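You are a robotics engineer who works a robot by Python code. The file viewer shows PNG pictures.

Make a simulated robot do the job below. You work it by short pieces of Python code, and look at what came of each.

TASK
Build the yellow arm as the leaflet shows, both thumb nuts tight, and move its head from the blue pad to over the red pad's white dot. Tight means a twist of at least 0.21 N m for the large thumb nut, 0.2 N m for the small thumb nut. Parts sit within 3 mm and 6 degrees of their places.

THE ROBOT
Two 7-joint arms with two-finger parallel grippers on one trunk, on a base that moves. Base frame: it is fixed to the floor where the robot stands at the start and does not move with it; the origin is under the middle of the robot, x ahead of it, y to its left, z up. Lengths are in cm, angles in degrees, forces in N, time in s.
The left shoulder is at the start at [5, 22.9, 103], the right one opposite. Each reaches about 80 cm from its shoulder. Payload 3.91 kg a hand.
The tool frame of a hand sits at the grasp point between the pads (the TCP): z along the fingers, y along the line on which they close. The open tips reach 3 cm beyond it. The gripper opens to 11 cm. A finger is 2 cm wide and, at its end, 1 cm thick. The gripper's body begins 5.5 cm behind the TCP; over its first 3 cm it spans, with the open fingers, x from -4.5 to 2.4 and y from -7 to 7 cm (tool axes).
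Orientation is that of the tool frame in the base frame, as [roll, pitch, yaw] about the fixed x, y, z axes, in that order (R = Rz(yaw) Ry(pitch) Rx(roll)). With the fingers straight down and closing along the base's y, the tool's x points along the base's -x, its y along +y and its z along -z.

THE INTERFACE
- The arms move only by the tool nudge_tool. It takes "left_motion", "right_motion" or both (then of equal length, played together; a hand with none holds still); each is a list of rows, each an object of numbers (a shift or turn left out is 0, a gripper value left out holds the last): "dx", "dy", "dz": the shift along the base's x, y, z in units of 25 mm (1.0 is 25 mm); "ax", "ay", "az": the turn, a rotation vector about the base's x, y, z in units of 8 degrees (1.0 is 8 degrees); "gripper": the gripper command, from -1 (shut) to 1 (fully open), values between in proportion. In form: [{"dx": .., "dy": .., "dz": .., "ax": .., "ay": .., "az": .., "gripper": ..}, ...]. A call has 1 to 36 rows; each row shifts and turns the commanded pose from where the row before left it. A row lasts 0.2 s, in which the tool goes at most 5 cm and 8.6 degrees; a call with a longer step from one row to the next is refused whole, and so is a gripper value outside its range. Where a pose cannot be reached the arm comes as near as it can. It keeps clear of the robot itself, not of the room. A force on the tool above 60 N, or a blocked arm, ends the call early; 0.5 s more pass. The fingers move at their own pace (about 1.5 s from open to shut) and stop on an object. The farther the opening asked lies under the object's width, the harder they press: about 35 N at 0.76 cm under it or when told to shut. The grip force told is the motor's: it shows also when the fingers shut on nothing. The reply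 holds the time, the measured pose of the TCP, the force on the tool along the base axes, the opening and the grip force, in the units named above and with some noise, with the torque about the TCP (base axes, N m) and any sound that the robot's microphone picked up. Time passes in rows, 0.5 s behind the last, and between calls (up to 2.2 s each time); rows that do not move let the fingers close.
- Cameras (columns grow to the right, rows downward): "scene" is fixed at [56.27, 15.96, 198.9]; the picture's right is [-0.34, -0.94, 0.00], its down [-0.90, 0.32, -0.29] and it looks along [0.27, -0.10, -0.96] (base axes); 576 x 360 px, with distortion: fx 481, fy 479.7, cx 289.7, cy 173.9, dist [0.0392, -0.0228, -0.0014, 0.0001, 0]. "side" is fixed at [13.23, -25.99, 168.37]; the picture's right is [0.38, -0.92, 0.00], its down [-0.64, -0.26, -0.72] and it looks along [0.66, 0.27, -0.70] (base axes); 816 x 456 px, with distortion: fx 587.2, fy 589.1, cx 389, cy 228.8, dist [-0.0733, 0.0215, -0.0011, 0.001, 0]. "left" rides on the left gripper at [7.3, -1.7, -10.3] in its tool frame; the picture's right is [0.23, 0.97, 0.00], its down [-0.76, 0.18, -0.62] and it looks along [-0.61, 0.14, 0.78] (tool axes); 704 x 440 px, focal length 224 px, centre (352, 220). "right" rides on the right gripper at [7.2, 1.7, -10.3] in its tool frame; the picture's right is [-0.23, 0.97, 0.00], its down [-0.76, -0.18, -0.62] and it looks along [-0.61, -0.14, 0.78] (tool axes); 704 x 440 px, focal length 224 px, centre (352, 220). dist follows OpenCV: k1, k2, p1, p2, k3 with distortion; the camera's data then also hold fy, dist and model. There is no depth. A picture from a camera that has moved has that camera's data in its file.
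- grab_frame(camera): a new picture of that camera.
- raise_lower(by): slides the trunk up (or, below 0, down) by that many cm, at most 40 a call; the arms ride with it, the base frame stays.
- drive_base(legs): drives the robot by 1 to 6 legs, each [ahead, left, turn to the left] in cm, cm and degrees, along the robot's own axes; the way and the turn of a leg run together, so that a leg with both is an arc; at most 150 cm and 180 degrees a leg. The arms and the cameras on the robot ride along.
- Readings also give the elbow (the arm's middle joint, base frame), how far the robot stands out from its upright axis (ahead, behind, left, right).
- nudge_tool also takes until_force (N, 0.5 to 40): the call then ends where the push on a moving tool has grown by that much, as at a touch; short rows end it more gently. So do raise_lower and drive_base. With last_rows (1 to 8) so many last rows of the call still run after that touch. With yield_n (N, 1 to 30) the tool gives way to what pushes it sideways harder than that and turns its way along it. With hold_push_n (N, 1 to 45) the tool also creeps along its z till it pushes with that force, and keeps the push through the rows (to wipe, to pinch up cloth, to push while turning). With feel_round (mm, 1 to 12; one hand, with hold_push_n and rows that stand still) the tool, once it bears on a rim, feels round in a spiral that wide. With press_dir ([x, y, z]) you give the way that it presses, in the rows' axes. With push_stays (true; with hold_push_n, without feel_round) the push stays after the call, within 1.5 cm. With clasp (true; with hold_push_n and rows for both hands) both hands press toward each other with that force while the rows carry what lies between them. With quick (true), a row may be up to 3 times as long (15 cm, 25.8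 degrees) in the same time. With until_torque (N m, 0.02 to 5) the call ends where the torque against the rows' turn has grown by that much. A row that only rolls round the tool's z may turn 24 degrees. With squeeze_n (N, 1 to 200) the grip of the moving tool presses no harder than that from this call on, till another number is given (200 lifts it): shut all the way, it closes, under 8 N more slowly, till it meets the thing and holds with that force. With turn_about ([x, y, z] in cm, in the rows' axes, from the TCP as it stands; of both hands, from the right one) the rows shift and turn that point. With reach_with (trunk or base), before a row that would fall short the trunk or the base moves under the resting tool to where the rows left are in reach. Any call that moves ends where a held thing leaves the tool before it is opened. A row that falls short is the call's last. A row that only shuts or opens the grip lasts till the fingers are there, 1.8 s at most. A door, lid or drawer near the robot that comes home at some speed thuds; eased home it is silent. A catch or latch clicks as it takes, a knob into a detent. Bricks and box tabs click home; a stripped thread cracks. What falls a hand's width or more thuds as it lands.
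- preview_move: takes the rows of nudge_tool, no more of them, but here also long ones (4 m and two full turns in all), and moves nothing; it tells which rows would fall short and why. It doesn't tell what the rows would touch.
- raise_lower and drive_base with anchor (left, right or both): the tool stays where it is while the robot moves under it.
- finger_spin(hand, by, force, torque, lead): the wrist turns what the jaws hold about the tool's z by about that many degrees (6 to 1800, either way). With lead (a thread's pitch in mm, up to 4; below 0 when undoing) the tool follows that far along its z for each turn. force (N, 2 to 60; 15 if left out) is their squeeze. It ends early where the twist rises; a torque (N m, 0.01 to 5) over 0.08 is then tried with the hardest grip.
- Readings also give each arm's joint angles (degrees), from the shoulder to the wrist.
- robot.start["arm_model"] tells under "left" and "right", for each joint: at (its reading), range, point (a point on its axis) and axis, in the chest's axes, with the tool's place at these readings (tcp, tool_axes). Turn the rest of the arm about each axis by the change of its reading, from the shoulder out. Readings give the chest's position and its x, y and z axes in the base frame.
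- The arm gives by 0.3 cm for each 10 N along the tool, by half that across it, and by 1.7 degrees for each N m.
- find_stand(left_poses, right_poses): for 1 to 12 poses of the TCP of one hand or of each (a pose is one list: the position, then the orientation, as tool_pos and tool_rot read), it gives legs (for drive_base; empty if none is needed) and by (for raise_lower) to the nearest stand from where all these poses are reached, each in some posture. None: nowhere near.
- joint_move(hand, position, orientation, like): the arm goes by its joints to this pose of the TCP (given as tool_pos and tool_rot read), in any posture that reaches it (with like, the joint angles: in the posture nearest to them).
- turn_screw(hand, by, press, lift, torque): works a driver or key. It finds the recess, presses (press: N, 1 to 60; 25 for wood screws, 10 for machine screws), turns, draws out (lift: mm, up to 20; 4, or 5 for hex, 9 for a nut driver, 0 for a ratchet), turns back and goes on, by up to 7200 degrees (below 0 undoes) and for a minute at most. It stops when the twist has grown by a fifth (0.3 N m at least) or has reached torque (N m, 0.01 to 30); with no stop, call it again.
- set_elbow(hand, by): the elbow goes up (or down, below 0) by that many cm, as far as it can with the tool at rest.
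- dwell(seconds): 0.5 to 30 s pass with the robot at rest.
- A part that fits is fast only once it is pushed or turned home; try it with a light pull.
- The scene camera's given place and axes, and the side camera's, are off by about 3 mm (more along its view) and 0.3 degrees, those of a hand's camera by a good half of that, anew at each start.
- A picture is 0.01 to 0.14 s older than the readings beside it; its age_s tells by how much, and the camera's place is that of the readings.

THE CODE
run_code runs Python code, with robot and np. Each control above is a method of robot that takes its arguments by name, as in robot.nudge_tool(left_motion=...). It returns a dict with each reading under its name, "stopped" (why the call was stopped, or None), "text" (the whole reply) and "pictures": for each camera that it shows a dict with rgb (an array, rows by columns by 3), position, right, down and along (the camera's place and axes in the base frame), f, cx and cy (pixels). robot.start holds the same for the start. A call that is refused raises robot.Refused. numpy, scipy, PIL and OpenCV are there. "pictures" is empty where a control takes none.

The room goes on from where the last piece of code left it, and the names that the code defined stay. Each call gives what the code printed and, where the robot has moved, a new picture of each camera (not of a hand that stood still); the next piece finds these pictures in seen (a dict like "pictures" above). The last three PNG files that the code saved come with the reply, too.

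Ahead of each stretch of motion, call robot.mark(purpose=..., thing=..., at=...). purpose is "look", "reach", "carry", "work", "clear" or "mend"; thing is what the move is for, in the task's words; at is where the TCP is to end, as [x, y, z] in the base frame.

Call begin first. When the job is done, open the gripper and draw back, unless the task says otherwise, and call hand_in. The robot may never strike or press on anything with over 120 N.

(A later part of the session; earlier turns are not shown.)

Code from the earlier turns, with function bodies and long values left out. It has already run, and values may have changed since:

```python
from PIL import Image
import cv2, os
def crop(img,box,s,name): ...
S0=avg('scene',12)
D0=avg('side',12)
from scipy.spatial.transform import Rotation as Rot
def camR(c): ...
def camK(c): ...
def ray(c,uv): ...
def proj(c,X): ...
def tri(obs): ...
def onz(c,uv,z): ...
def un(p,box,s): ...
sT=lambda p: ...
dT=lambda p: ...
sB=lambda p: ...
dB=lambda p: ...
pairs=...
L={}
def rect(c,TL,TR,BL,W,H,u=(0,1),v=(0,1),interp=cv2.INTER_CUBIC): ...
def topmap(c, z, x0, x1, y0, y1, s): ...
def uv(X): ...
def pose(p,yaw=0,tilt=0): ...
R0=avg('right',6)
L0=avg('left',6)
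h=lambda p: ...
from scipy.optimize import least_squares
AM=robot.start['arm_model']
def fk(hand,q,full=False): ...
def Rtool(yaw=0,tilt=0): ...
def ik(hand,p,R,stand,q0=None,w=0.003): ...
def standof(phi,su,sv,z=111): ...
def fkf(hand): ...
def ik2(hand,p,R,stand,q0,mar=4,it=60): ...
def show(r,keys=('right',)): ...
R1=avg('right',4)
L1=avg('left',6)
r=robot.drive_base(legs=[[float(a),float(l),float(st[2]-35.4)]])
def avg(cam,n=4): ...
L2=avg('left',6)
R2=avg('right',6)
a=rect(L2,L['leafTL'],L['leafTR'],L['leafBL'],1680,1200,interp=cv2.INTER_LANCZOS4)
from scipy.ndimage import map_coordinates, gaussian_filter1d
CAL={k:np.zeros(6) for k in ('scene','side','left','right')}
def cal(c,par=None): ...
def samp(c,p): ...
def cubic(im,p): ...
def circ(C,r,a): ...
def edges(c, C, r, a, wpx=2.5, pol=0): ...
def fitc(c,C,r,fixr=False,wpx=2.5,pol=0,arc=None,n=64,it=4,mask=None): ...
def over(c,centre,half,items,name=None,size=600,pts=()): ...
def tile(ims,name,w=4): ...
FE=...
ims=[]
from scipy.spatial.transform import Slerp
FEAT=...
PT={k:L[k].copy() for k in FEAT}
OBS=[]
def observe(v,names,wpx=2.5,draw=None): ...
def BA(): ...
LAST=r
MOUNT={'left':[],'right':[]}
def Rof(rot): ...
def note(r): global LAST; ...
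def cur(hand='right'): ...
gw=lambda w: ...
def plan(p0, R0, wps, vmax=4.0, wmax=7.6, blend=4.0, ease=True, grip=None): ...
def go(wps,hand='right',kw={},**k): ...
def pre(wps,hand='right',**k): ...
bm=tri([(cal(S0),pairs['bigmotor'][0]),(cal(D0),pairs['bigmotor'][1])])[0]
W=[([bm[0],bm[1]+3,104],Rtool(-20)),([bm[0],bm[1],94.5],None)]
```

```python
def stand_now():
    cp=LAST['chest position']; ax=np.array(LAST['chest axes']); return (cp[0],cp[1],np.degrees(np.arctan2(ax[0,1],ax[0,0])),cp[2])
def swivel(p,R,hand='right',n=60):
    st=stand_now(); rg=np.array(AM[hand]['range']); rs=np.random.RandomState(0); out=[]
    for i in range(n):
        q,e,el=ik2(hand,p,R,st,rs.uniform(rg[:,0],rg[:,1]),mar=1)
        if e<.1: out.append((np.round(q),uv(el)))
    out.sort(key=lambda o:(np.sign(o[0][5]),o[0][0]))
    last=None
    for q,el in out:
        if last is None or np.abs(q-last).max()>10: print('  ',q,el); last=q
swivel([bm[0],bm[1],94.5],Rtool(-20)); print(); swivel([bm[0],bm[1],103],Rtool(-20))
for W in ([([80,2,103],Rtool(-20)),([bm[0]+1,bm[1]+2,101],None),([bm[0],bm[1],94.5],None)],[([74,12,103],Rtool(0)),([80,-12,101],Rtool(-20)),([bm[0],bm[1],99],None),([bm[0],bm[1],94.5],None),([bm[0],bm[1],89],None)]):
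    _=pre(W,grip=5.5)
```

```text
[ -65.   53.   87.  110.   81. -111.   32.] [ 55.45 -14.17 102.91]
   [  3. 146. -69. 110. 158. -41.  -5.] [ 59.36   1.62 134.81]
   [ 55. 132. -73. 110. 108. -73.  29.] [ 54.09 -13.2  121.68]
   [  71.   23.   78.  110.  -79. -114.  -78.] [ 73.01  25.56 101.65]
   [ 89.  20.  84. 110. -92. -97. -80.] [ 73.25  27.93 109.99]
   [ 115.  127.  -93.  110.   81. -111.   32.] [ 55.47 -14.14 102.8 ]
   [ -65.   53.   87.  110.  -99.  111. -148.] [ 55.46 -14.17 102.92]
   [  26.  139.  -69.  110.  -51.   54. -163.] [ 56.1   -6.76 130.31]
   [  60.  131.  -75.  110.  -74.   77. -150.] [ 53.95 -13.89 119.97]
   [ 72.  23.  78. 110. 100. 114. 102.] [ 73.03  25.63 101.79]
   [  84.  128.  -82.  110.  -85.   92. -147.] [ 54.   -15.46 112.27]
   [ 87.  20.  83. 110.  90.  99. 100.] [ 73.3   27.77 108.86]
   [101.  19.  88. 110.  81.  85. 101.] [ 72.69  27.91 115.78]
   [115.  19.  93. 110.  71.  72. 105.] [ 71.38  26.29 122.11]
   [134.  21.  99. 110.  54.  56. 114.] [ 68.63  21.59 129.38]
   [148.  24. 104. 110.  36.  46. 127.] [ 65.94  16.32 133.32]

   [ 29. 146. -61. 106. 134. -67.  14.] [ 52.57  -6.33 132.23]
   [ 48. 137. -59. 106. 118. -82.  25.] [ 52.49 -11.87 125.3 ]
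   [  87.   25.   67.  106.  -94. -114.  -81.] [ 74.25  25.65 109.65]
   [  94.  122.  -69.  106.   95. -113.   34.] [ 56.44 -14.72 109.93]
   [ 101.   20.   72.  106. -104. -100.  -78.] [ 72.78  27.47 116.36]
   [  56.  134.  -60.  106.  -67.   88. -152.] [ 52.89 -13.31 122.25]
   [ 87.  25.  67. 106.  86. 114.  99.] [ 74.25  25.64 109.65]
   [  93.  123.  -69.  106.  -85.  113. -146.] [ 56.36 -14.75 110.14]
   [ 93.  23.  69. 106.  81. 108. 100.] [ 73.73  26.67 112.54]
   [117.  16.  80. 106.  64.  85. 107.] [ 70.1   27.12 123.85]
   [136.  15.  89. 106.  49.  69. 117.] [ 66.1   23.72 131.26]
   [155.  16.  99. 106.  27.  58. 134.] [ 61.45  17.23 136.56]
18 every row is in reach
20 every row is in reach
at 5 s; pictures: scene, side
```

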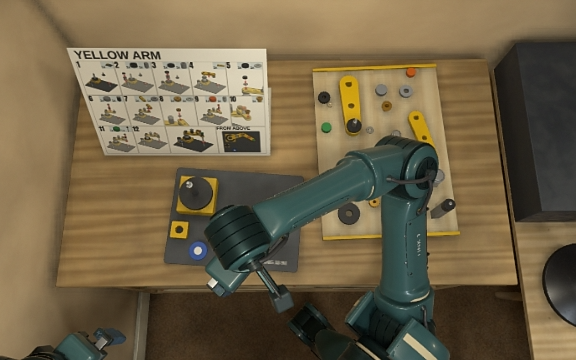

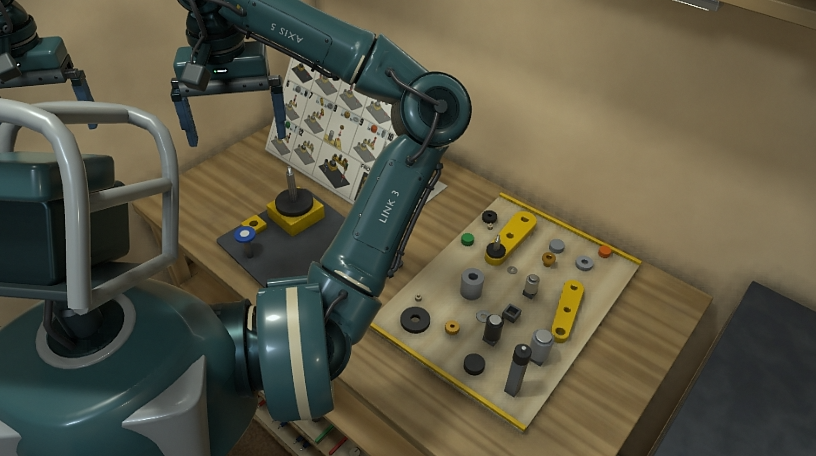

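```python
robot.mark(purpose='reach',thing='large grey motor (step 2)',at=[float(bm[0]),float(bm[1]),89.0])
r=go([([80,2,103],Rtool(-20)),([bm[0]+1,bm[1]+2,101],None),([bm[0],bm[1],94.5],None)],grip=5.5)
print(r['text'])
V1=avg('right'); crop(V1['rgb'],(0,0,704,300),2,'a.png')
```

```text
t=9.4 stopped=None | right pos=[75.48, -28.06, 94.48] rot=[-179.8, -0.1, 160.2] F=[0.0, 0.3, 0.2] M=[0.0, 0.02, 0.03] w=5.55 g=0.1 q=[84.9, 127.2, -81.9, 109.4, -86.0, 92.9, -147.4] el=[45.71, -32.5, 111.93]
clock: 9.4
left_tool_pos: [59.48, 46.53, 123.7]
left_tool_rot: [180.0, 0.0, -149.5]
left_wrist_force: [0.8, -0.2, 1.1]
left_moment: [0.01, 0.01, -0.01]
left_width: 10.97
left_finger_force: 0.1
left_joint angles: [131.4, 28.1, -87.1, 82.0, -54.3, 115.2, -116.9]
left_elbow: [36.15, 59.53, 128.51]
right_tool_pos: [75.48, -28.06, 94.48]
right_tool_rot: [-179.8, -0.1, 160.2]
right_wrist_force: [0.0, 0.3, 0.2]
right_moment: [0.0, 0.02, 0.03]
right_width: 5.55
right_finger_force: 0.1
right_joint angles: [84.9, 127.2, -81.9, 109.4, -86.0, 92.9, -147.4]
right_elbow: [45.71, -32.5, 111.93]
right joints allow a turn about the tool's z of: [320.0, -20.0]
trunk travel left (down, up): [-32.0, 18.3]
robot x, y, heading: [31.61, 15.39, 30.3]
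stands out: [44.2, 29.5, 42.1, 65.2]
chest position: [31.63, 15.58, 110.17]
chest axes: [[0.8628, 0.5056, 0.0], [-0.5056, 0.8628, 0.0001], [0.0001, -0.0001, 1.0]]
at 9 s; pictures: scene, right, side, a.png
```

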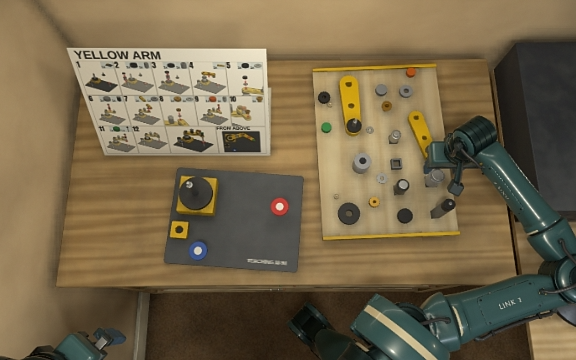

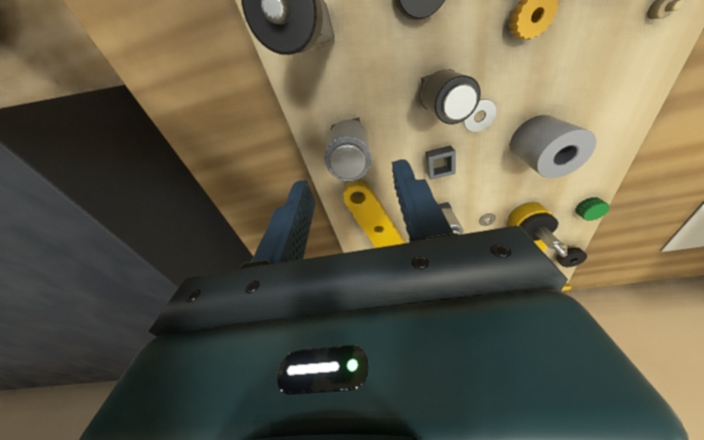

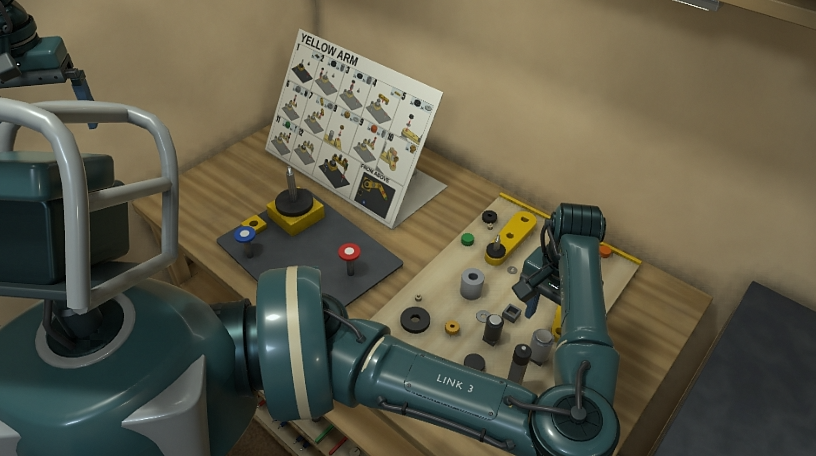

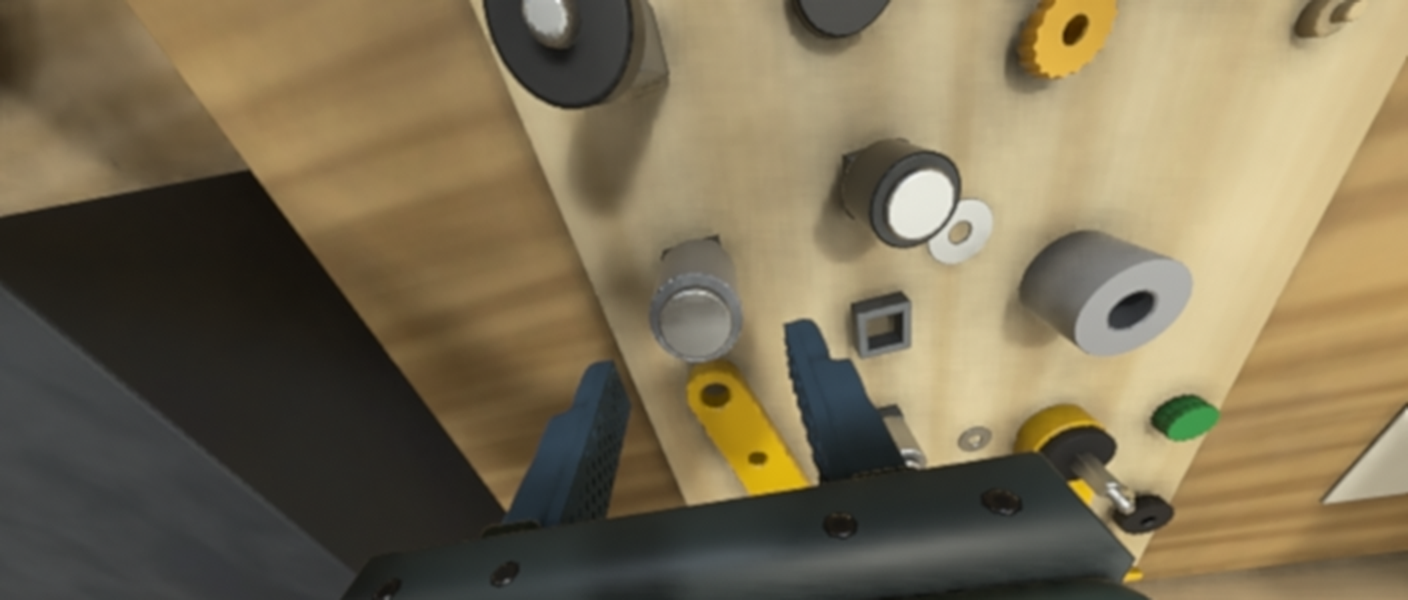

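```python
observe(V1,['bigsp','yellownut','L2mid','L2end','blkmotor'],wpx=4,draw='a.png'); BA()
def toolpose(v):
    # tool pose from the camera's given (uncorrected) pose and the mean mount
    hd=v['cam']; t=np.mean([m[0] for m in MOUNT[hd]],0); u_,s_,vt=np.linalg.svd(np.mean([m[1] for m in MOUNT[hd]],0)); Rm=u_@vt
    R=camR(v).T@Rm.T; return np.array(v['position'])-R@t,R
print([m[0] for m in MOUNT['right']],toolpose(V1)[0])
def multi(views,C,r,wpx=2.5,pol=0,arc=None,fixr=False,fixz=False,n=64,it=4,arcs=None):
    a0=np.linspace(0,2*np.pi,n,endpoint=False); mk=lambda arc:a0 if arc is None else np.radians(np.concatenate([np.arange(p,q,360/n) for p,q in arc]))
    As=[mk(arc if arcs is None else arcs[i]) for i in range(len(views))]; cs=[cal(v) for v in views]; x=np.r_[C,r]; x0=x.copy()
    for k in range(it):
        D=[]
        for c_,a in zip(cs,As):
            E,N,st=edges(c_,x[:3],x[3],a,wpx if k<2 else min(wpx,1.5),pol); D.append((c_,a,E,N,np.clip(st/max(np.percentile(st,60),1e-3),0,1)*(st>2)))
        f=lambda y:np.concatenate([w*np.sum((proj(c_,circ(y[:3],y[3],a))-E)*N,1) for c_,a,E,N,w in D]+[[(y[3]-x0[3])*(1e3 if fixr else .01),(y[2]-x0[2])*(1e3 if fixz else .01)]])
        s=least_squares(f,x,loss='cauchy',f_scale=.3); x=s.x
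    return x[:3],x[3],float(np.median(np.abs(s.fun)))
c_=cal(V1); X,e=tri([(c_,(347.5,161)),(cal(D0),pairs['bigmotor'][1]),(cal(S0),pairs['bigmotor'][0])]); print(X,e)
C1,r1,m=multi([V1,D0,S0],X,1.28); print(C1,r1,m)
C2,r2,m=multi([V1,D0,S0],X-[0,0,.4],1.75); print(C2,r2,m)
tile([over(cal(v),C1-[0,0,2],5,[(C1,r1),(C2,r2),(np.r_[C2[:2],84.2],r2)],size=500) for v in (V1,D0,S0)],'b.png')
```

```text
bigsp True [-0.39 -0.34  0.  ] 0.81 1.0
yellownut False [-0.08 -0.01  0.  ] 0.06 0.69
L2mid True [-0.35 -0.22  0.  ] 0.55 1.0
L2end True [-0.33 -0.23  0.  ] 0.8 1.0
blkmotor False [-0.24 -0.16  0.  ] 1.11 0.48
scene [ 0.04 -0.02  0.03] [-0.12  0.09 -0.12] sd [0.13 0.12 0.1 ] [0.25 0.25 0.19]
side [ 0.06  0.08 -0.21] [ 0.01 -0.01 -0.75] sd [0.13 0.11 0.09] [0.2  0.23 0.17]
left [-0.05 -0.3  -0.15] [-0.02 -0.06  0.12] sd [0.13 0.14 0.11] [0.13 0.14 0.16]
right [-0.04 -0.05  0.19] [ 0.22  0.05 -0.09] sd [0.1  0.08 0.07] [0.11 0.12 0.13]
rms px 0.080518980946386 47
{'red': [80.49, 10.03, 89.02], 'blue': [76.97, 30.89, 89.14], 'sock': [84.32, 34.35, 84.04], 'bigsp': [84.95, -13.07, 86.94], 'yellownut': [74.91, -12.51, 84.01], 'L2mid': [86.15, -30.87, 84.04], 'L2end': [80.92, -30.65, 84.02], 'L1mid': [100.5, -16.54, 84.52], 'greyring': [100.04, -32.05, 83.45], 'blkmotor': [75.75, -19.57, 88.34], 'brass': [97.37, -25.16, 84.68]}
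[array([  7.26,   1.56, -10.33])] [ 75.47 -27.95  94.43]
[ 75.14 -27.98  88.79] [0.06658473593346158, 0.028980875263669735, 0.07125589703265661]
[ 75.08 -27.99  88.87] 1.315339490486186 0.10249924209734017
[ 75.13 -28.01  88.4 ] 1.8138611431946838 0.11727230558106289
at 9 s; pictures: a.png, b.png
```

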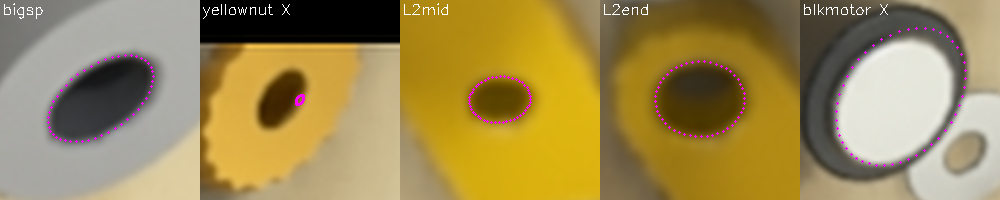

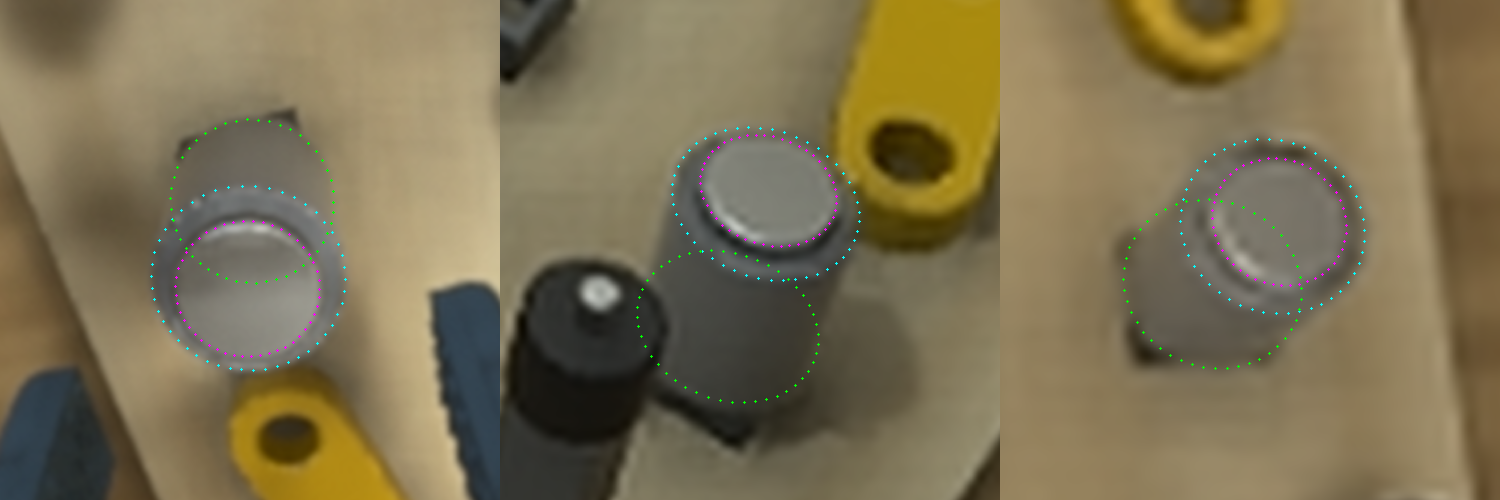

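```python
_logged=set()
def logmount(v,r):
    hd=v['cam']
    if (hd,r['clock']) in _logged: return
    _logged.add((hd,r['clock'])); R=Rof(r[hd+'_tool_rot']); MOUNT[hd].append((R.T@(v['position']-r[hd+'_tool_pos']),R.T@camR(v).T))
logmount(V1,LAST)
logmount(R1,{'clock':3.8,'right_tool_pos':[57.11,20.18,124.23],'right_tool_rot':[-179.8,0,-144.6]}); logmount(R2,{'clock':5.2,'right_tool_pos':[66.6,18.66,124.27],'right_tool_rot':[179.9,0,-149.7]})
logmount(L1,{'clock':3.8,'left_tool_pos':[47.34,47.17,123.61],'left_tool_rot':[-179.9,.1,-144.7]}); logmount(L2,{'clock':5.2,'left_tool_pos':[59.48,46.54,123.68],'left_tool_rot':[180,0,-149.5]})
print([m[0] for m in MOUNT['right']],[m[0] for m in MOUNT['left']])
def view(hand='right',n=3):
    v=avg(hand,n); logmount(v,LAST); v['clock']=LAST['clock']; return v
def cur(hand='right'): return toolpose(view(hand,1))
def grip(w=0,hand='right',**kw):
    r=note(robot.nudge_tool(**{hand+'_motion':[{'gripper':gw(w)}]},**kw)); show(r,(hand,)); return r
print(cur()[0])
r=go([([75.12,-28.0,89.0],Rtool(-20))],vmax=2.5)
print(cur()[0])
r=grip(0)
V2=view(); print(toolpose(V2)[0])
Cg,rg_,m=multi([V2],[75.13,-28.01,88.4],1.8,fixz=True); print(Cg,rg_,m)
over(cal(V2),Cg,5,[(Cg,rg_)],'a.png',800)
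```

```text
[array([  7.26,   1.56, -10.33]), array([  7.32,   1.69, -10.27]), array([  7.23,   1.61, -10.45]), array([  7.13,   1.68, -10.43])] [array([  7.32,  -1.62, -10.2 ]), array([  7.17,  -1.76, -10.43]), array([  7.35,  -1.53, -10.25])]
[ 75.42 -28.    94.39]
t=10.6 stopped=None | right pos=[75.17, -28.06, 89.05] rot=[179.8, 0.0, 159.7] F=[-0.8, 0.1, 0.5] M=[-0.04, -0.04, 0.01] w=5.55 g=0.2 q=[86.6, 127.5, -92.9, 110.0, -89.8, 83.9, -147.0] el=[45.53, -32.73, 110.96]
[ 75.18 -27.93  89.  ]
t=11.4 stopped=None | right pos=[75.28, -28.03, 89.12] rot=[179.9, 0.1, 159.6] F=[-0.6, -1.1, 0.2] M=[-0.07, 0.03, 0.01] w=3.49 g=34.9 q=[86.5, 127.6, -92.6, 110.0, -89.8, 84.1, -146.8] el=[45.53, -32.73, 110.96]
[ 75.2  -27.97  89.17]
[ 75.24 -27.89  88.4 ] 1.8298609139116064 0.1249374073335043
at 11 s; pictures: scene, right, side, a.png
```

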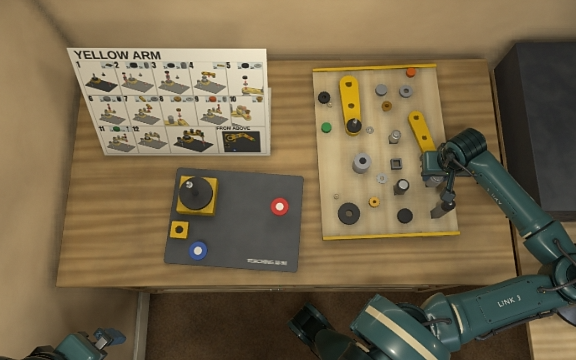

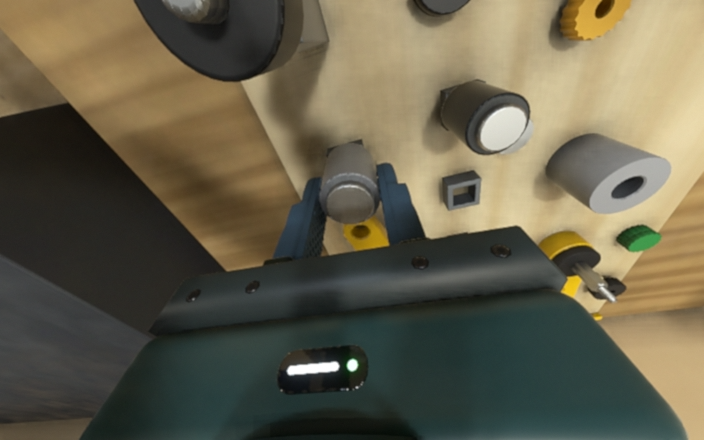

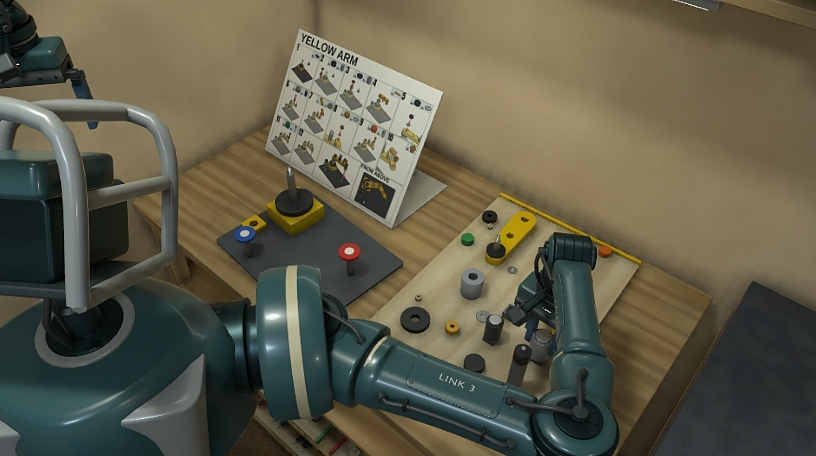

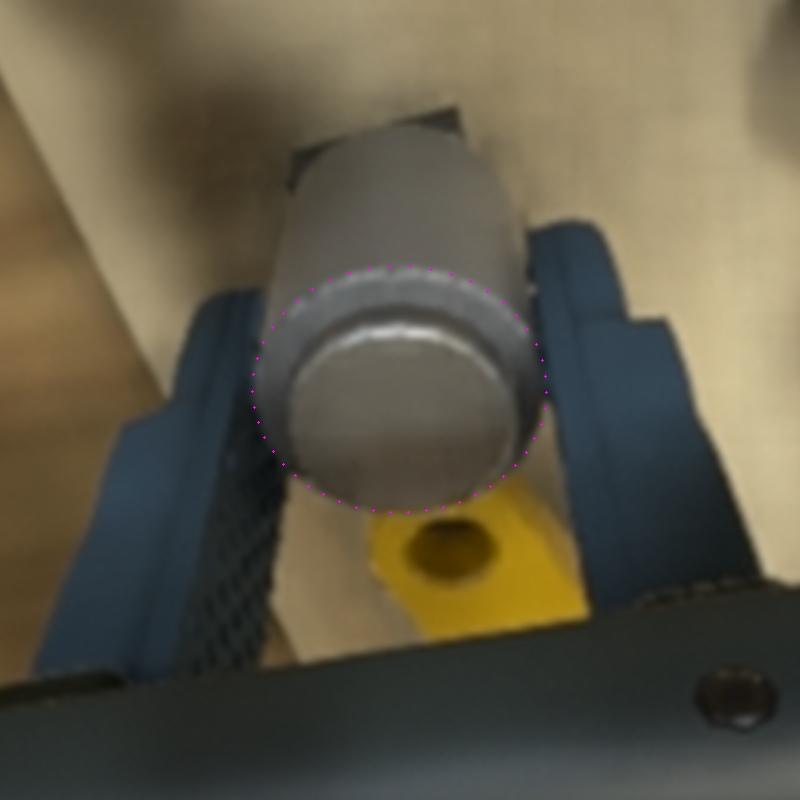

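```python
p,R=cur(); sk=PT['sock']
W=[(p+[0,0,11],None),([79,-8,100.5],None),([sk[0]-1,sk[1]-4,100],None),([sk[0],sk[1],97],Rtool(-20))]
_=pre(W)
robot.mark(purpose='carry',thing='large grey motor into the yellow socket',at=[float(sk[0]),float(sk[1]),89.2])
if 'every row' in _['text']:
    r=go(W); V3=view(); print(toolpose(V3)[0])
    observe(V3,['sock','blue','red'],wpx=4,draw='a.png'); BA()
    crop(V3['rgb'],(100,0,604,300),3,'b.png')
```

```text
20 every row is in reach
t=15.9 stopped=None | right pos=[84.25, 34.57, 96.98] rot=[-180.0, 0.0, 160.0] F=[0.4, -0.6, -2.3] M=[0.0, 0.0, 0.01] w=3.48 g=35.6 q=[93.0, 20.7, -82.7, 71.4, -90.1, 98.7, -78.8] el=[77.89, 5.56, 111.4]
[84.27 34.48 96.89]
sock False [ 0.18 -0.16  0.  ] 0.91 0.73
blue True [ 0.24 -0.14  0.  ] 0.91 1.0
red True [ 0.17 -0.2   0.  ] 0.96 1.0
scene [ 0.07 -0.08 -0.16] [-0.01  0.04  0.07] sd [0.12 0.11 0.06] [0.24 0.24 0.17]
side [ 0.07 -0.03 -0.34] [-0.04  0.07 -0.62] sd [0.13 0.1  0.06] [0.2  0.23 0.16]
left [-0.07 -0.22 -0.28] [-0.15 -0.08  0.04] sd [0.12 0.13 0.11] [0.13 0.13 0.13]
right [-0.01  0.01  0.03] [ 0.04 -0.02 -0.14] sd [0.09 0.07 0.03] [0.07 0.11 0.13]
rms px 0.1042284204746432 49
{'red': [80.43, 9.82, 89.07], 'blue': [77.03, 30.66, 89.13], 'sock': [84.35, 34.11, 84.06], 'bigsp': [84.78, -13.23, 87.01], 'yellownut': [74.78, -12.65, 84.08], 'L2mid': [85.94, -31.0, 84.1], 'L2end': [80.71, -30.76, 84.09], 'L1mid': [100.3, -16.75, 84.58], 'greyring': [99.79, -32.21, 83.51], 'blkmotor': [75.59, -19.69, 88.4], 'brass': [97.15, -25.33, 84.74]}
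at 16 s; pictures: scene, right, side, a.png, b.png
```

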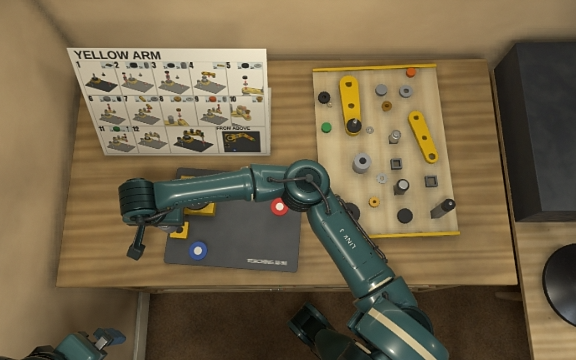

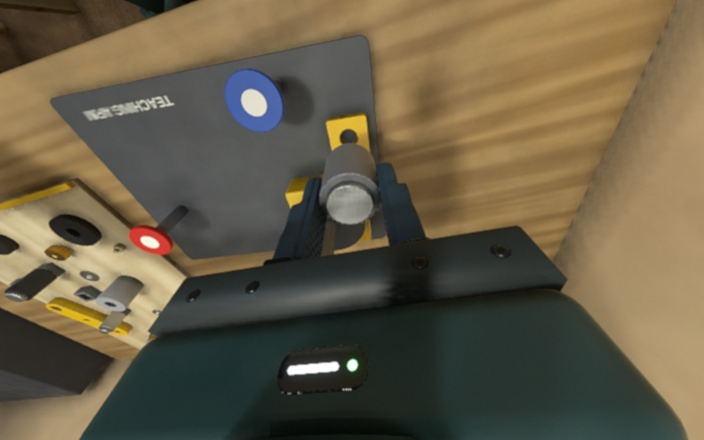

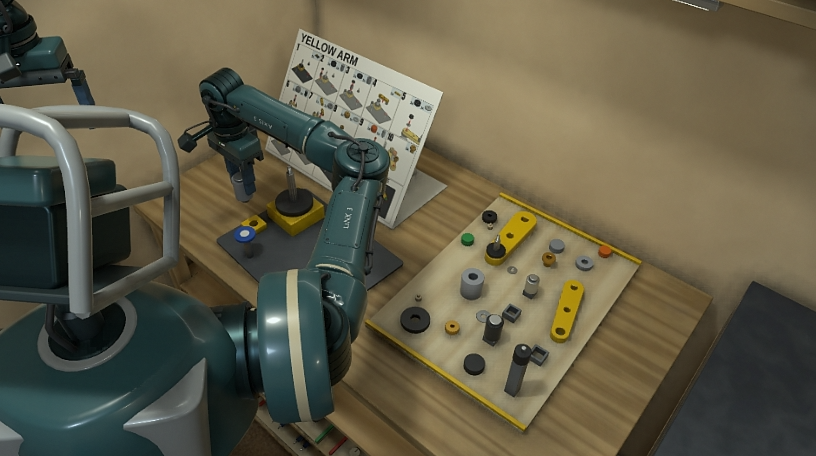

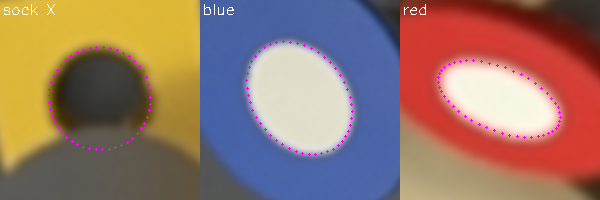

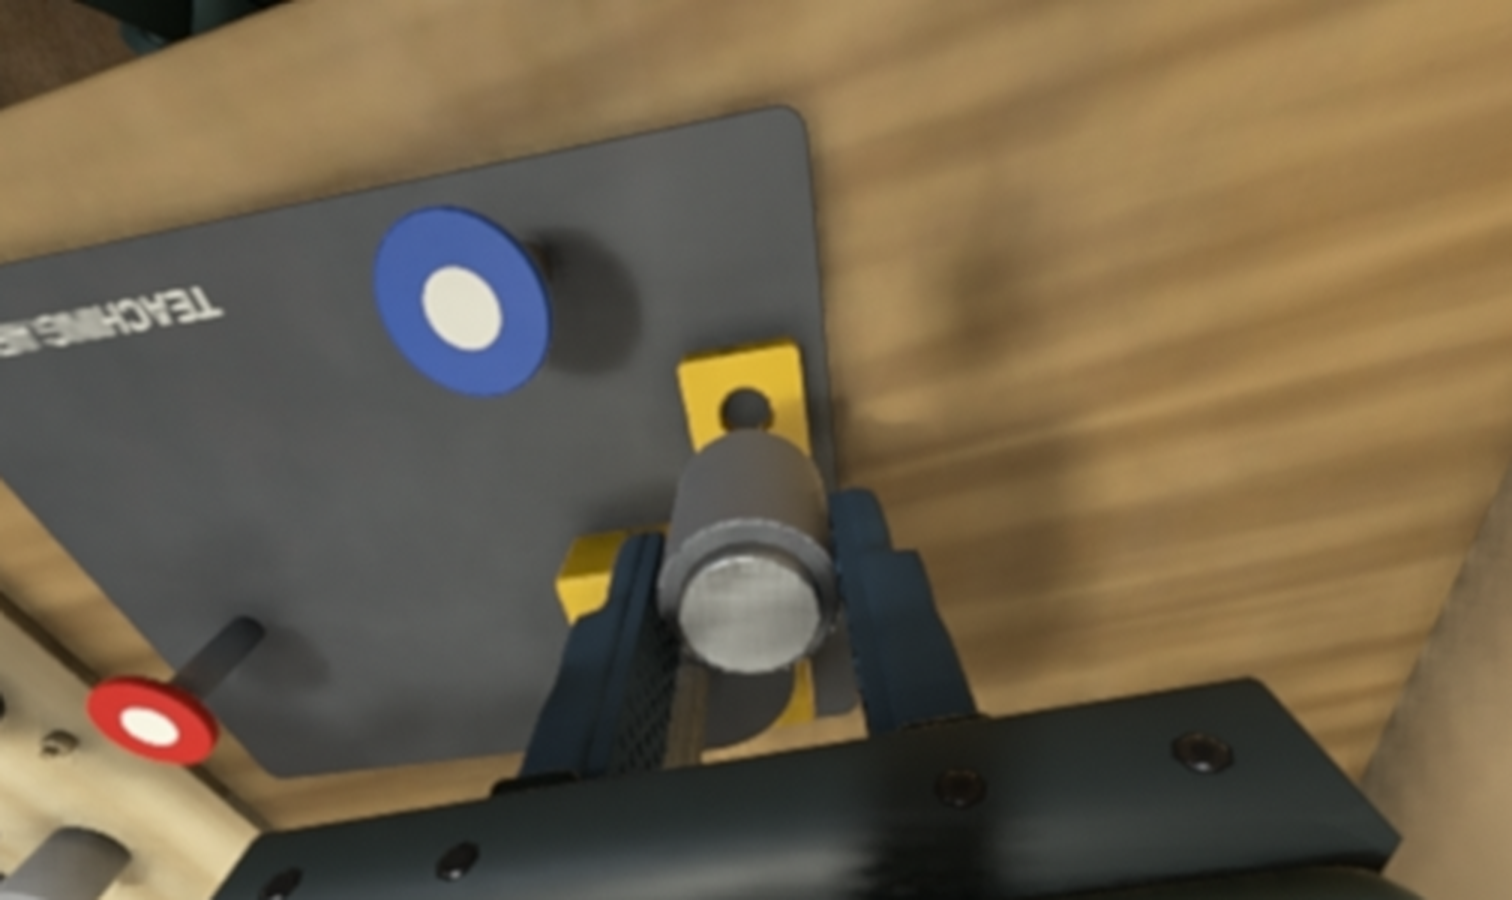

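```python
p,R=toolpose(V3)
Cs,rs_,m=multi([V3],[84.45,34.15,PT['sock'][2]],.9,fixz=True,arc=[(40,290)]); print('socket',Cs,rs_,m)
Cm,rm,m=multi([V3],p+[.04,.08,-.72],1.8,fixz=True); print('motor',Cm,rm,m,Cm-p)
Cb,rb,m=multi([V3],p+[.04,.08,-5.1],1.8,fixz=True,fixr=True,arc=[(100,230)]); print('motor bottom',Cb,rb,m,Cb-p)
print(Rot.from_matrix(R).as_euler('xyz',degrees=True))
over(cal(V3),Cb,5,[(Cs,rs_),(Cm,rm),(Cb,rb)],'a.png',900)
```

```text
socket [84.33 34.08 84.06] 0.9121506639503346 0.06206675563493208
motor [84.1  34.44 96.17] 1.817045809555432 0.14208569844384464 [-0.17 -0.04 -0.72]
motor bottom [84.06 34.47 91.79] 1.8000008027860446 0.1090001138285116 [-0.21 -0.01 -5.1 ]
[179.88   0.01 160.11]
at 16 s; pictures: a.png
```

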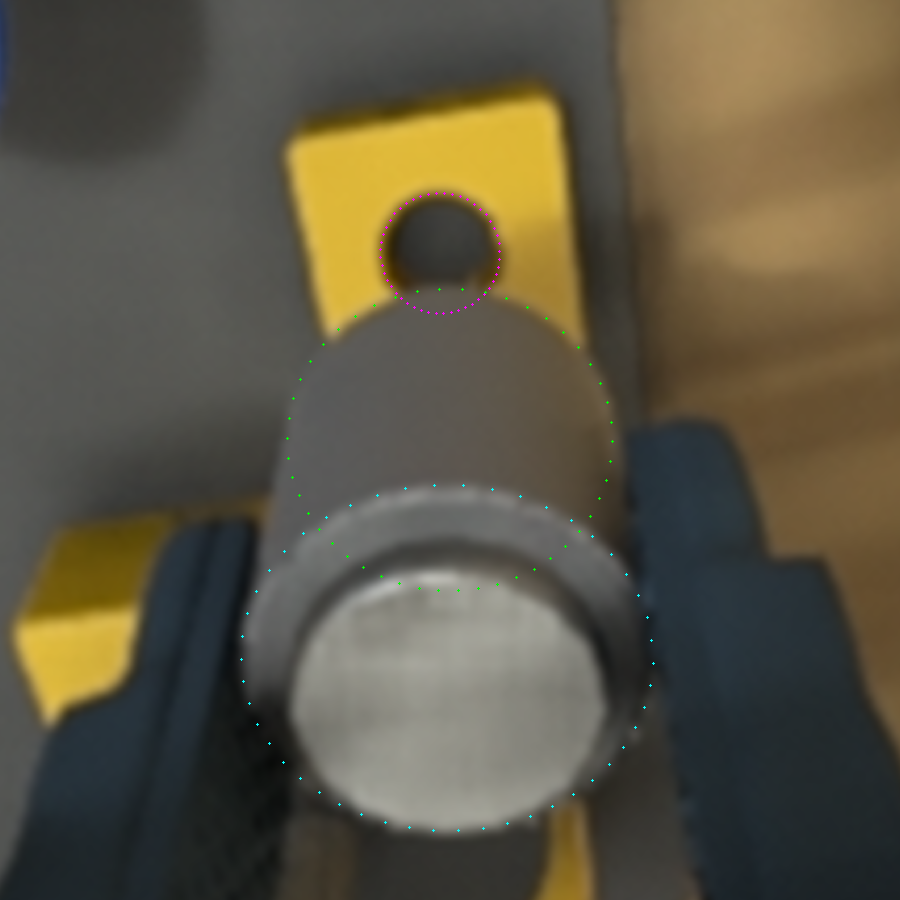

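```python
def rel(wps,hand='right',kw={},**k):
    # wps: shifts (cm) from the commanded pose, cumulative; optional second item is a Rotation in base axes
    w=[(np.array(a[0],float),None if a[1] is None else a[1].as_matrix()) if isinstance(a,tuple) else (np.array(a,float),None) for a in wps]
    rows=plan(np.zeros(3),np.eye(3),w,**k); assert len(rows)<=36
    r=note(robot.nudge_tool(**{hand+'_motion':rows},**kw)); show(r,(hand,)); snd(r); return r
def snd(r):
    for ln in r['text'].split('\n'):
        if not ln.startswith(('clock','left_','right_','trunk travel','robot x','stands out','chest ','left joints','right joints')): print('   >>',ln)
def touch(d,f=8,hand='right',step=.25,dirv=(0,0,-1),**kw):
    n=int(np.ceil(d/step)); v=np.array(dirv,float)*d/n/2.5
    r=note(robot.nudge_tool(**{hand+'_motion':[dict(dx=float(v[0]),dy=float(v[1]),dz=float(v[2]))]*n},until_force=f,**kw)); show(r,(hand,)); snd(r); return r
r=rel([[.25,-.38,-3],[.25,-.38,-5.8]],vmax=2.5)
r=touch(2.8,8)
```

```text
t=17.3 stopped=None | right pos=[84.38, 34.12, 91.08] rot=[-180.0, 0.0, 160.0] F=[0.8, -0.9, -1.2] M=[-0.01, 0.0, 0.01] w=3.48 g=34.9 q=[87.7, 22.1, -84.9, 73.1, -93.3, 93.2, -78.8] el=[77.81, 4.91, 108.51]
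t=20.2 stopped=stopped in row 12 (right hand): the force on the tool changed by as much as was asked; the commanded pose now lies on the row's line, as far along as the tool got | right pos=[84.46, 34.04, 89.12] rot=[179.9, 0.0, 160.0] F=[0.4, 0.0, 0.8] M=[-0.03, -0.07, -0.01] w=3.48 g=35.3 q=[85.9, 22.2, -85.7, 73.0, -94.5, 91.4, -79.0] el=[77.77, 5.02, 107.58]
   >> heard: snap
   >> stopped in row 12 (right hand): the force on the tool changed by as much as was asked; the commanded pose now lies on the row's line, as far along as the tool got
at 20 s; pictures: scene, right, side
```

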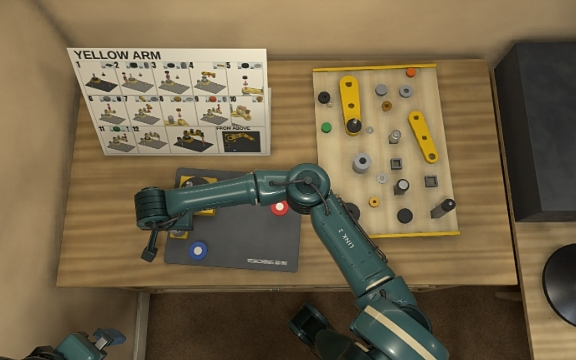

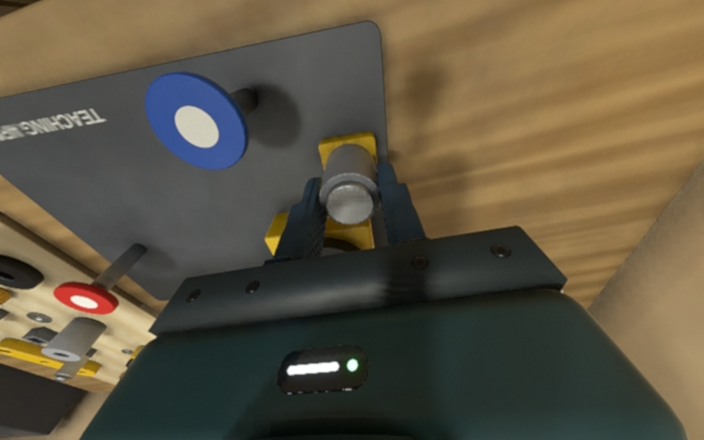

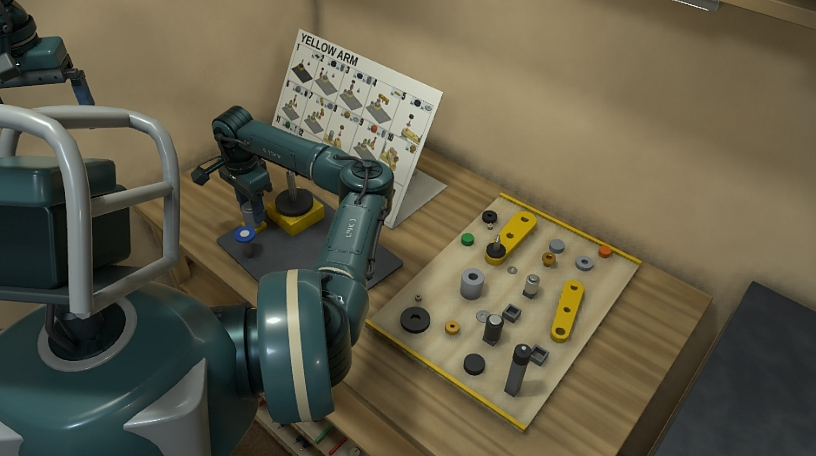

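```python
V4=view(); observe(V4,['blue','red'],wpx=4); observe(V2,['bigsp','L2end'],wpx=4); observe(V1,['yellownut','blkmotor'],wpx=2.5); BA()
for k,(a,b) in pairs.items(): L[k]=tri([(cal(S0),a),(cal(D0),b)])[0]
print({k:np.round(v,2).tolist() for k,v in L.items()})
# obstacles: name -> (x,y,radius,ztop)
OB={'pin':(*L['pin'][:2],1.5,95),'blkmotor':(*L['blkmotor'][:2],1.5,88.5),'smmotor':(*L['smmotor'][:2],1.2,87.5),'bigsp':(*L['bigsp'][:2],2.2,87.1),'yellownut':(*L['yellownut'][:2],1.3,84.1),'blackring':(*L['blackring'][:2],2.7,83.6),
'blackcap':(*L['blackcap'][:2],1.8,84),'sq':(*L['sq'][:2],1.8,84.1),'hold1':(75.0,-28.1,1.8,84.1),'peg1':(*L['peg1'][:2],.6,83.6),'peg2':(*L['peg2'][:2],.6,83.6),'blacknut':(*L['blacknut'][:2],1.5,84.1),'green':(*L['green'][:2],1.3,83.9),
'greycap':(*L['greycap'][:2],1.5,83.9),'greyring':(*L['greyring'][:2],1.7,83.6),'orange':(*L['orange'][:2],1.2,83.9),'brass':(*L['brass'][:2],1.2,84.8),'L1stud':(*L['L1studtop'][:2],.6,89.3),'L1disc':(*L['L1disc'][:2],2,85.5),
'red':(*PT['red'][:2],2.1,89.1),'blue':(*PT['blue'][:2],2.1,89.1),'shaft':(*L['shafttop'][:2],.8,96.3),'disc':(*L['shafttop'][:2],4,87.1),'bigmotor':(*PT['sock'][:2],1.8,88.9)}
for i,t in enumerate(np.linspace(0,1,7)):
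    OB['L1_%d'%i]=(*(L['L1hole']*(1-t)+L['L1disc']*t)[:2],2.4-.4*t,84.6); OB['L2_%d'%i]=(*(L['L2hole']*(1-t)+L['L2end']*t)[:2],1.9-.4*t,84.1)
for i,t in enumerate(np.linspace(0,1,60)): OB['rim%d'%i]=(*(L['trayBL']*(1-t)+L['trayBR']*t)[:2],.4,83.5); OB['rimf%d'%i]=(*(L['trayFR']+(L['trayBL']-L['trayBR'])*t)[:2],.4,83.5)
def boxpts(x0,x1,y0,y1,z0,z1,s=.5):
    g=np.stack(np.meshgrid(*[np.linspace(a,b,max(2,int((b-a)/s)+1)) for a,b in((x0,x1),(y0,y1),(z0,z1))]),-1).reshape(-1,3)
    return g[(np.isclose(g,[x0,y0,z0])|np.isclose(g,[x1,y1,z1])).any(1)]
def gpts(w,hand='right'):
    sy=1 if hand=='right' else -1; f=np.r_[boxpts(-1,1,w/2,w/2+1,1,3),boxpts(-1,1,w/2,w/2+1.9,-5.5,1)]
    return {'finger':np.r_[f,f*[1,-1,1]],'body':np.r_[boxpts(-4.5,2.4,-7,7,-8.5,-5.5),boxpts(-5,4,-7.5,7.5,-14,-8.5)],'cam':boxpts(5.5,10.5,sy*1.7-2.5,sy*1.7+2.5,-13,-8.5)}
def clear(p,R,w,skip=(),hand='right',n=3):
    out=[]
    for nm,G in gpts(w,hand).items():
        X=G@R.T+p
        for k,(x,y,r_,z) in OB.items():
            if any(k.startswith(s) for s in skip): continue
            a=np.hypot(X[:,0]-x,X[:,1]-y)-r_; b=X[:,2]-z
            out.append((round(float(np.min(np.where((a>0)&(b>0),np.hypot(a,b),np.maximum(a,b)))),1),nm,k))
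    return sorted(out)[:n]
for yaw in (-90,-105,-120,-135,-150):
    print(yaw,clear(np.r_[L['blackcap'][:2],85.9],Rtool(yaw),5,['blackcap']),clear(np.r_[PT['sock'][:2],91.4],Rtool(yaw),5,['bigmotor']))
for vv in ([V1,D0],[V1,S0],[V1,V2,R2]): print('washer',multi(vv,L['washer'],1.3,wpx=3))
```

```text
scene [ 0.13 -0.09 -0.13] [ 0.02 -0.07  0.13] sd [0.12 0.11 0.05] [0.24 0.24 0.16]
side [ 0.08  0.   -0.25] [ 0.04  0.05 -0.46] sd [0.12 0.09 0.05] [0.19 0.22 0.14]
left [-0.14 -0.21 -0.26] [-0.15 -0.09  0.03] sd [0.12 0.13 0.11] [0.12 0.14 0.13]
right [-0.12  0.03  0.1 ] [ 0.03  0.03 -0.15] sd [0.07 0.05 0.02] [0.06 0.1  0.12]
rms px 0.2817652188207557 55
{'red': [80.38, 9.78, 89.11], 'blue': [77.0, 30.61, 89.11], 'sock': [84.31, 34.05, 84.05], 'bigsp': [84.69, -13.21, 87.22], 'yellownut': [74.73, -12.67, 84.22], 'L2mid': [85.86, -30.97, 84.24], 'L2end': [80.64, -30.69, 84.32], 'L1mid': [100.2, -16.72, 84.73], 'greyring': [99.68, -32.14, 83.7], 'blkmotor': [75.6, -19.73, 88.51], 'brass': [97.04, -25.29, 84.91]}
{'blacknut': [105.07, -11.16, 84.17], 'green': [97.12, -8.73, 84.01], 'L1hole': [106.14, -18.43, 84.8], 'L1mid': [100.27, -16.71, 84.77], 'L1disc': [94.58, -15.15, 85.61], 'L1studtop': [94.61, -15.04, 89.27], 'greycap': [102.12, -26.08, 83.96], 'greyring': [99.7, -32.11, 83.73], 'orange': [104.28, -35.49, 83.83], 'brass': [97.09, -25.29, 84.93], 'smwasher': [92.96, -19.22, 82.9], 'smmotor': [88.31, -23.6, 87.44], 'L2hole': [91.57, -31.22, 84.43], 'L2mid': [85.87, -30.96, 84.36], 'L2end': [80.77, -30.73, 84.13], 'bigsp': [84.8, -13.22, 87.16], 'sq': [82.09, -21.69, 84.09], 'washer': [79.88, -17.05, 83.0], 'blkmotor': [75.69, -19.71, 88.41], 'bigmotor': [74.97, -28.06, 89.0], 'yellownut': [74.79, -12.7, 84.17], 'blackring': [74.27, -5.87, 83.69], 'blackcap': [69.14,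 -18.41, 83.98], 'pin': [67.07, -25.62, 94.92], 'peg1': [79.34, -4.59, 83.38], 'peg2': [102.95, -11.95, 83.41], 'red': [80.4, 9.75, 89.11], 'blue': [76.99, 30.62, 89.14], 'sock': [84.33, 34.01, 84.11], 'shafttop': [90.38, 27.27, 96.44], 'disc': [90.75, 27.44, 87.31], 'blockcorner': [84.88, 24.98, 86.47], 'plateBR': [86.94, 1.21, 82.72], 'plateFL': [78.36, 39.87, 82.36], 'trayBL': [113.87, -11.38, 83.35], 'trayBR': [103.9, -42.63, 83.7], 'trayFR': [60.89, -29.23, 83.33], 'leafTL': [123.6, 41.54, 108.39], 'leafTR': [109.41, 2.1, 108.36], 'leafBL': [109.5, 46.59, 82.53], 'leafBR': [95.45, 7.16, 82.19]}
-90 [(0.5, 'finger', 'rimf23'), (0.6, 'finger', 'rimf22'), (0.7, 'body', 'pin')] [(1.6, 'body', 'shaft'), (2.1, 'finger', 'blue'), (2.7, 'finger', 'disc')]
-105 [(0.7, 'finger', 'rimf21'), (0.7, 'finger', 'rimf22'), (0.7, 'finger', 'rimf23')] [(0.6, 'body', 'shaft'), (2.2, 'finger', 'disc'), (2.8, 'finger', 'blue')]
-120 [(0.6, 'finger', 'rimf22'), (0.6, 'finger', 'rimf23'), (0.7, 'finger', 'blkmotor')] [(1.0, 'body', 'shaft'), (2.0, 'finger', 'disc'), (3.6, 'finger', 'blue')]
-135 [(0.1, 'body', 'pin'), (0.6, 'finger', 'rimf24'), (0.7, 'finger', 'rimf25')] [(1.4, 'body', 'shaft'), (2.1, 'finger', 'disc'), (3.9, 'finger', 'shaft')]
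-150 [(-0.6, 'body', 'pin'), (0.9, 'finger', 'rimf26'), (1.0, 'finger', 'rimf25')] [(1.3, 'body', 'shaft'), (2.0, 'finger', 'disc'), (3.8, 'finger', 'shaft')]
washer (array([ 80.08, -17.  ,  82.56]), np.float64(1.3720802300701183), 0.11615276282182124)
washer (array([ 79.81, -17.17,  83.12]), np.float64(1.3310291519929291), 0.14689567496648978)
washer (array([ 79.87, -17.02,  83.02]), np.float64(1.4255246247806388), 0.12142609202352753)
at 20 s; pictures: none, as the robot has not moved
```

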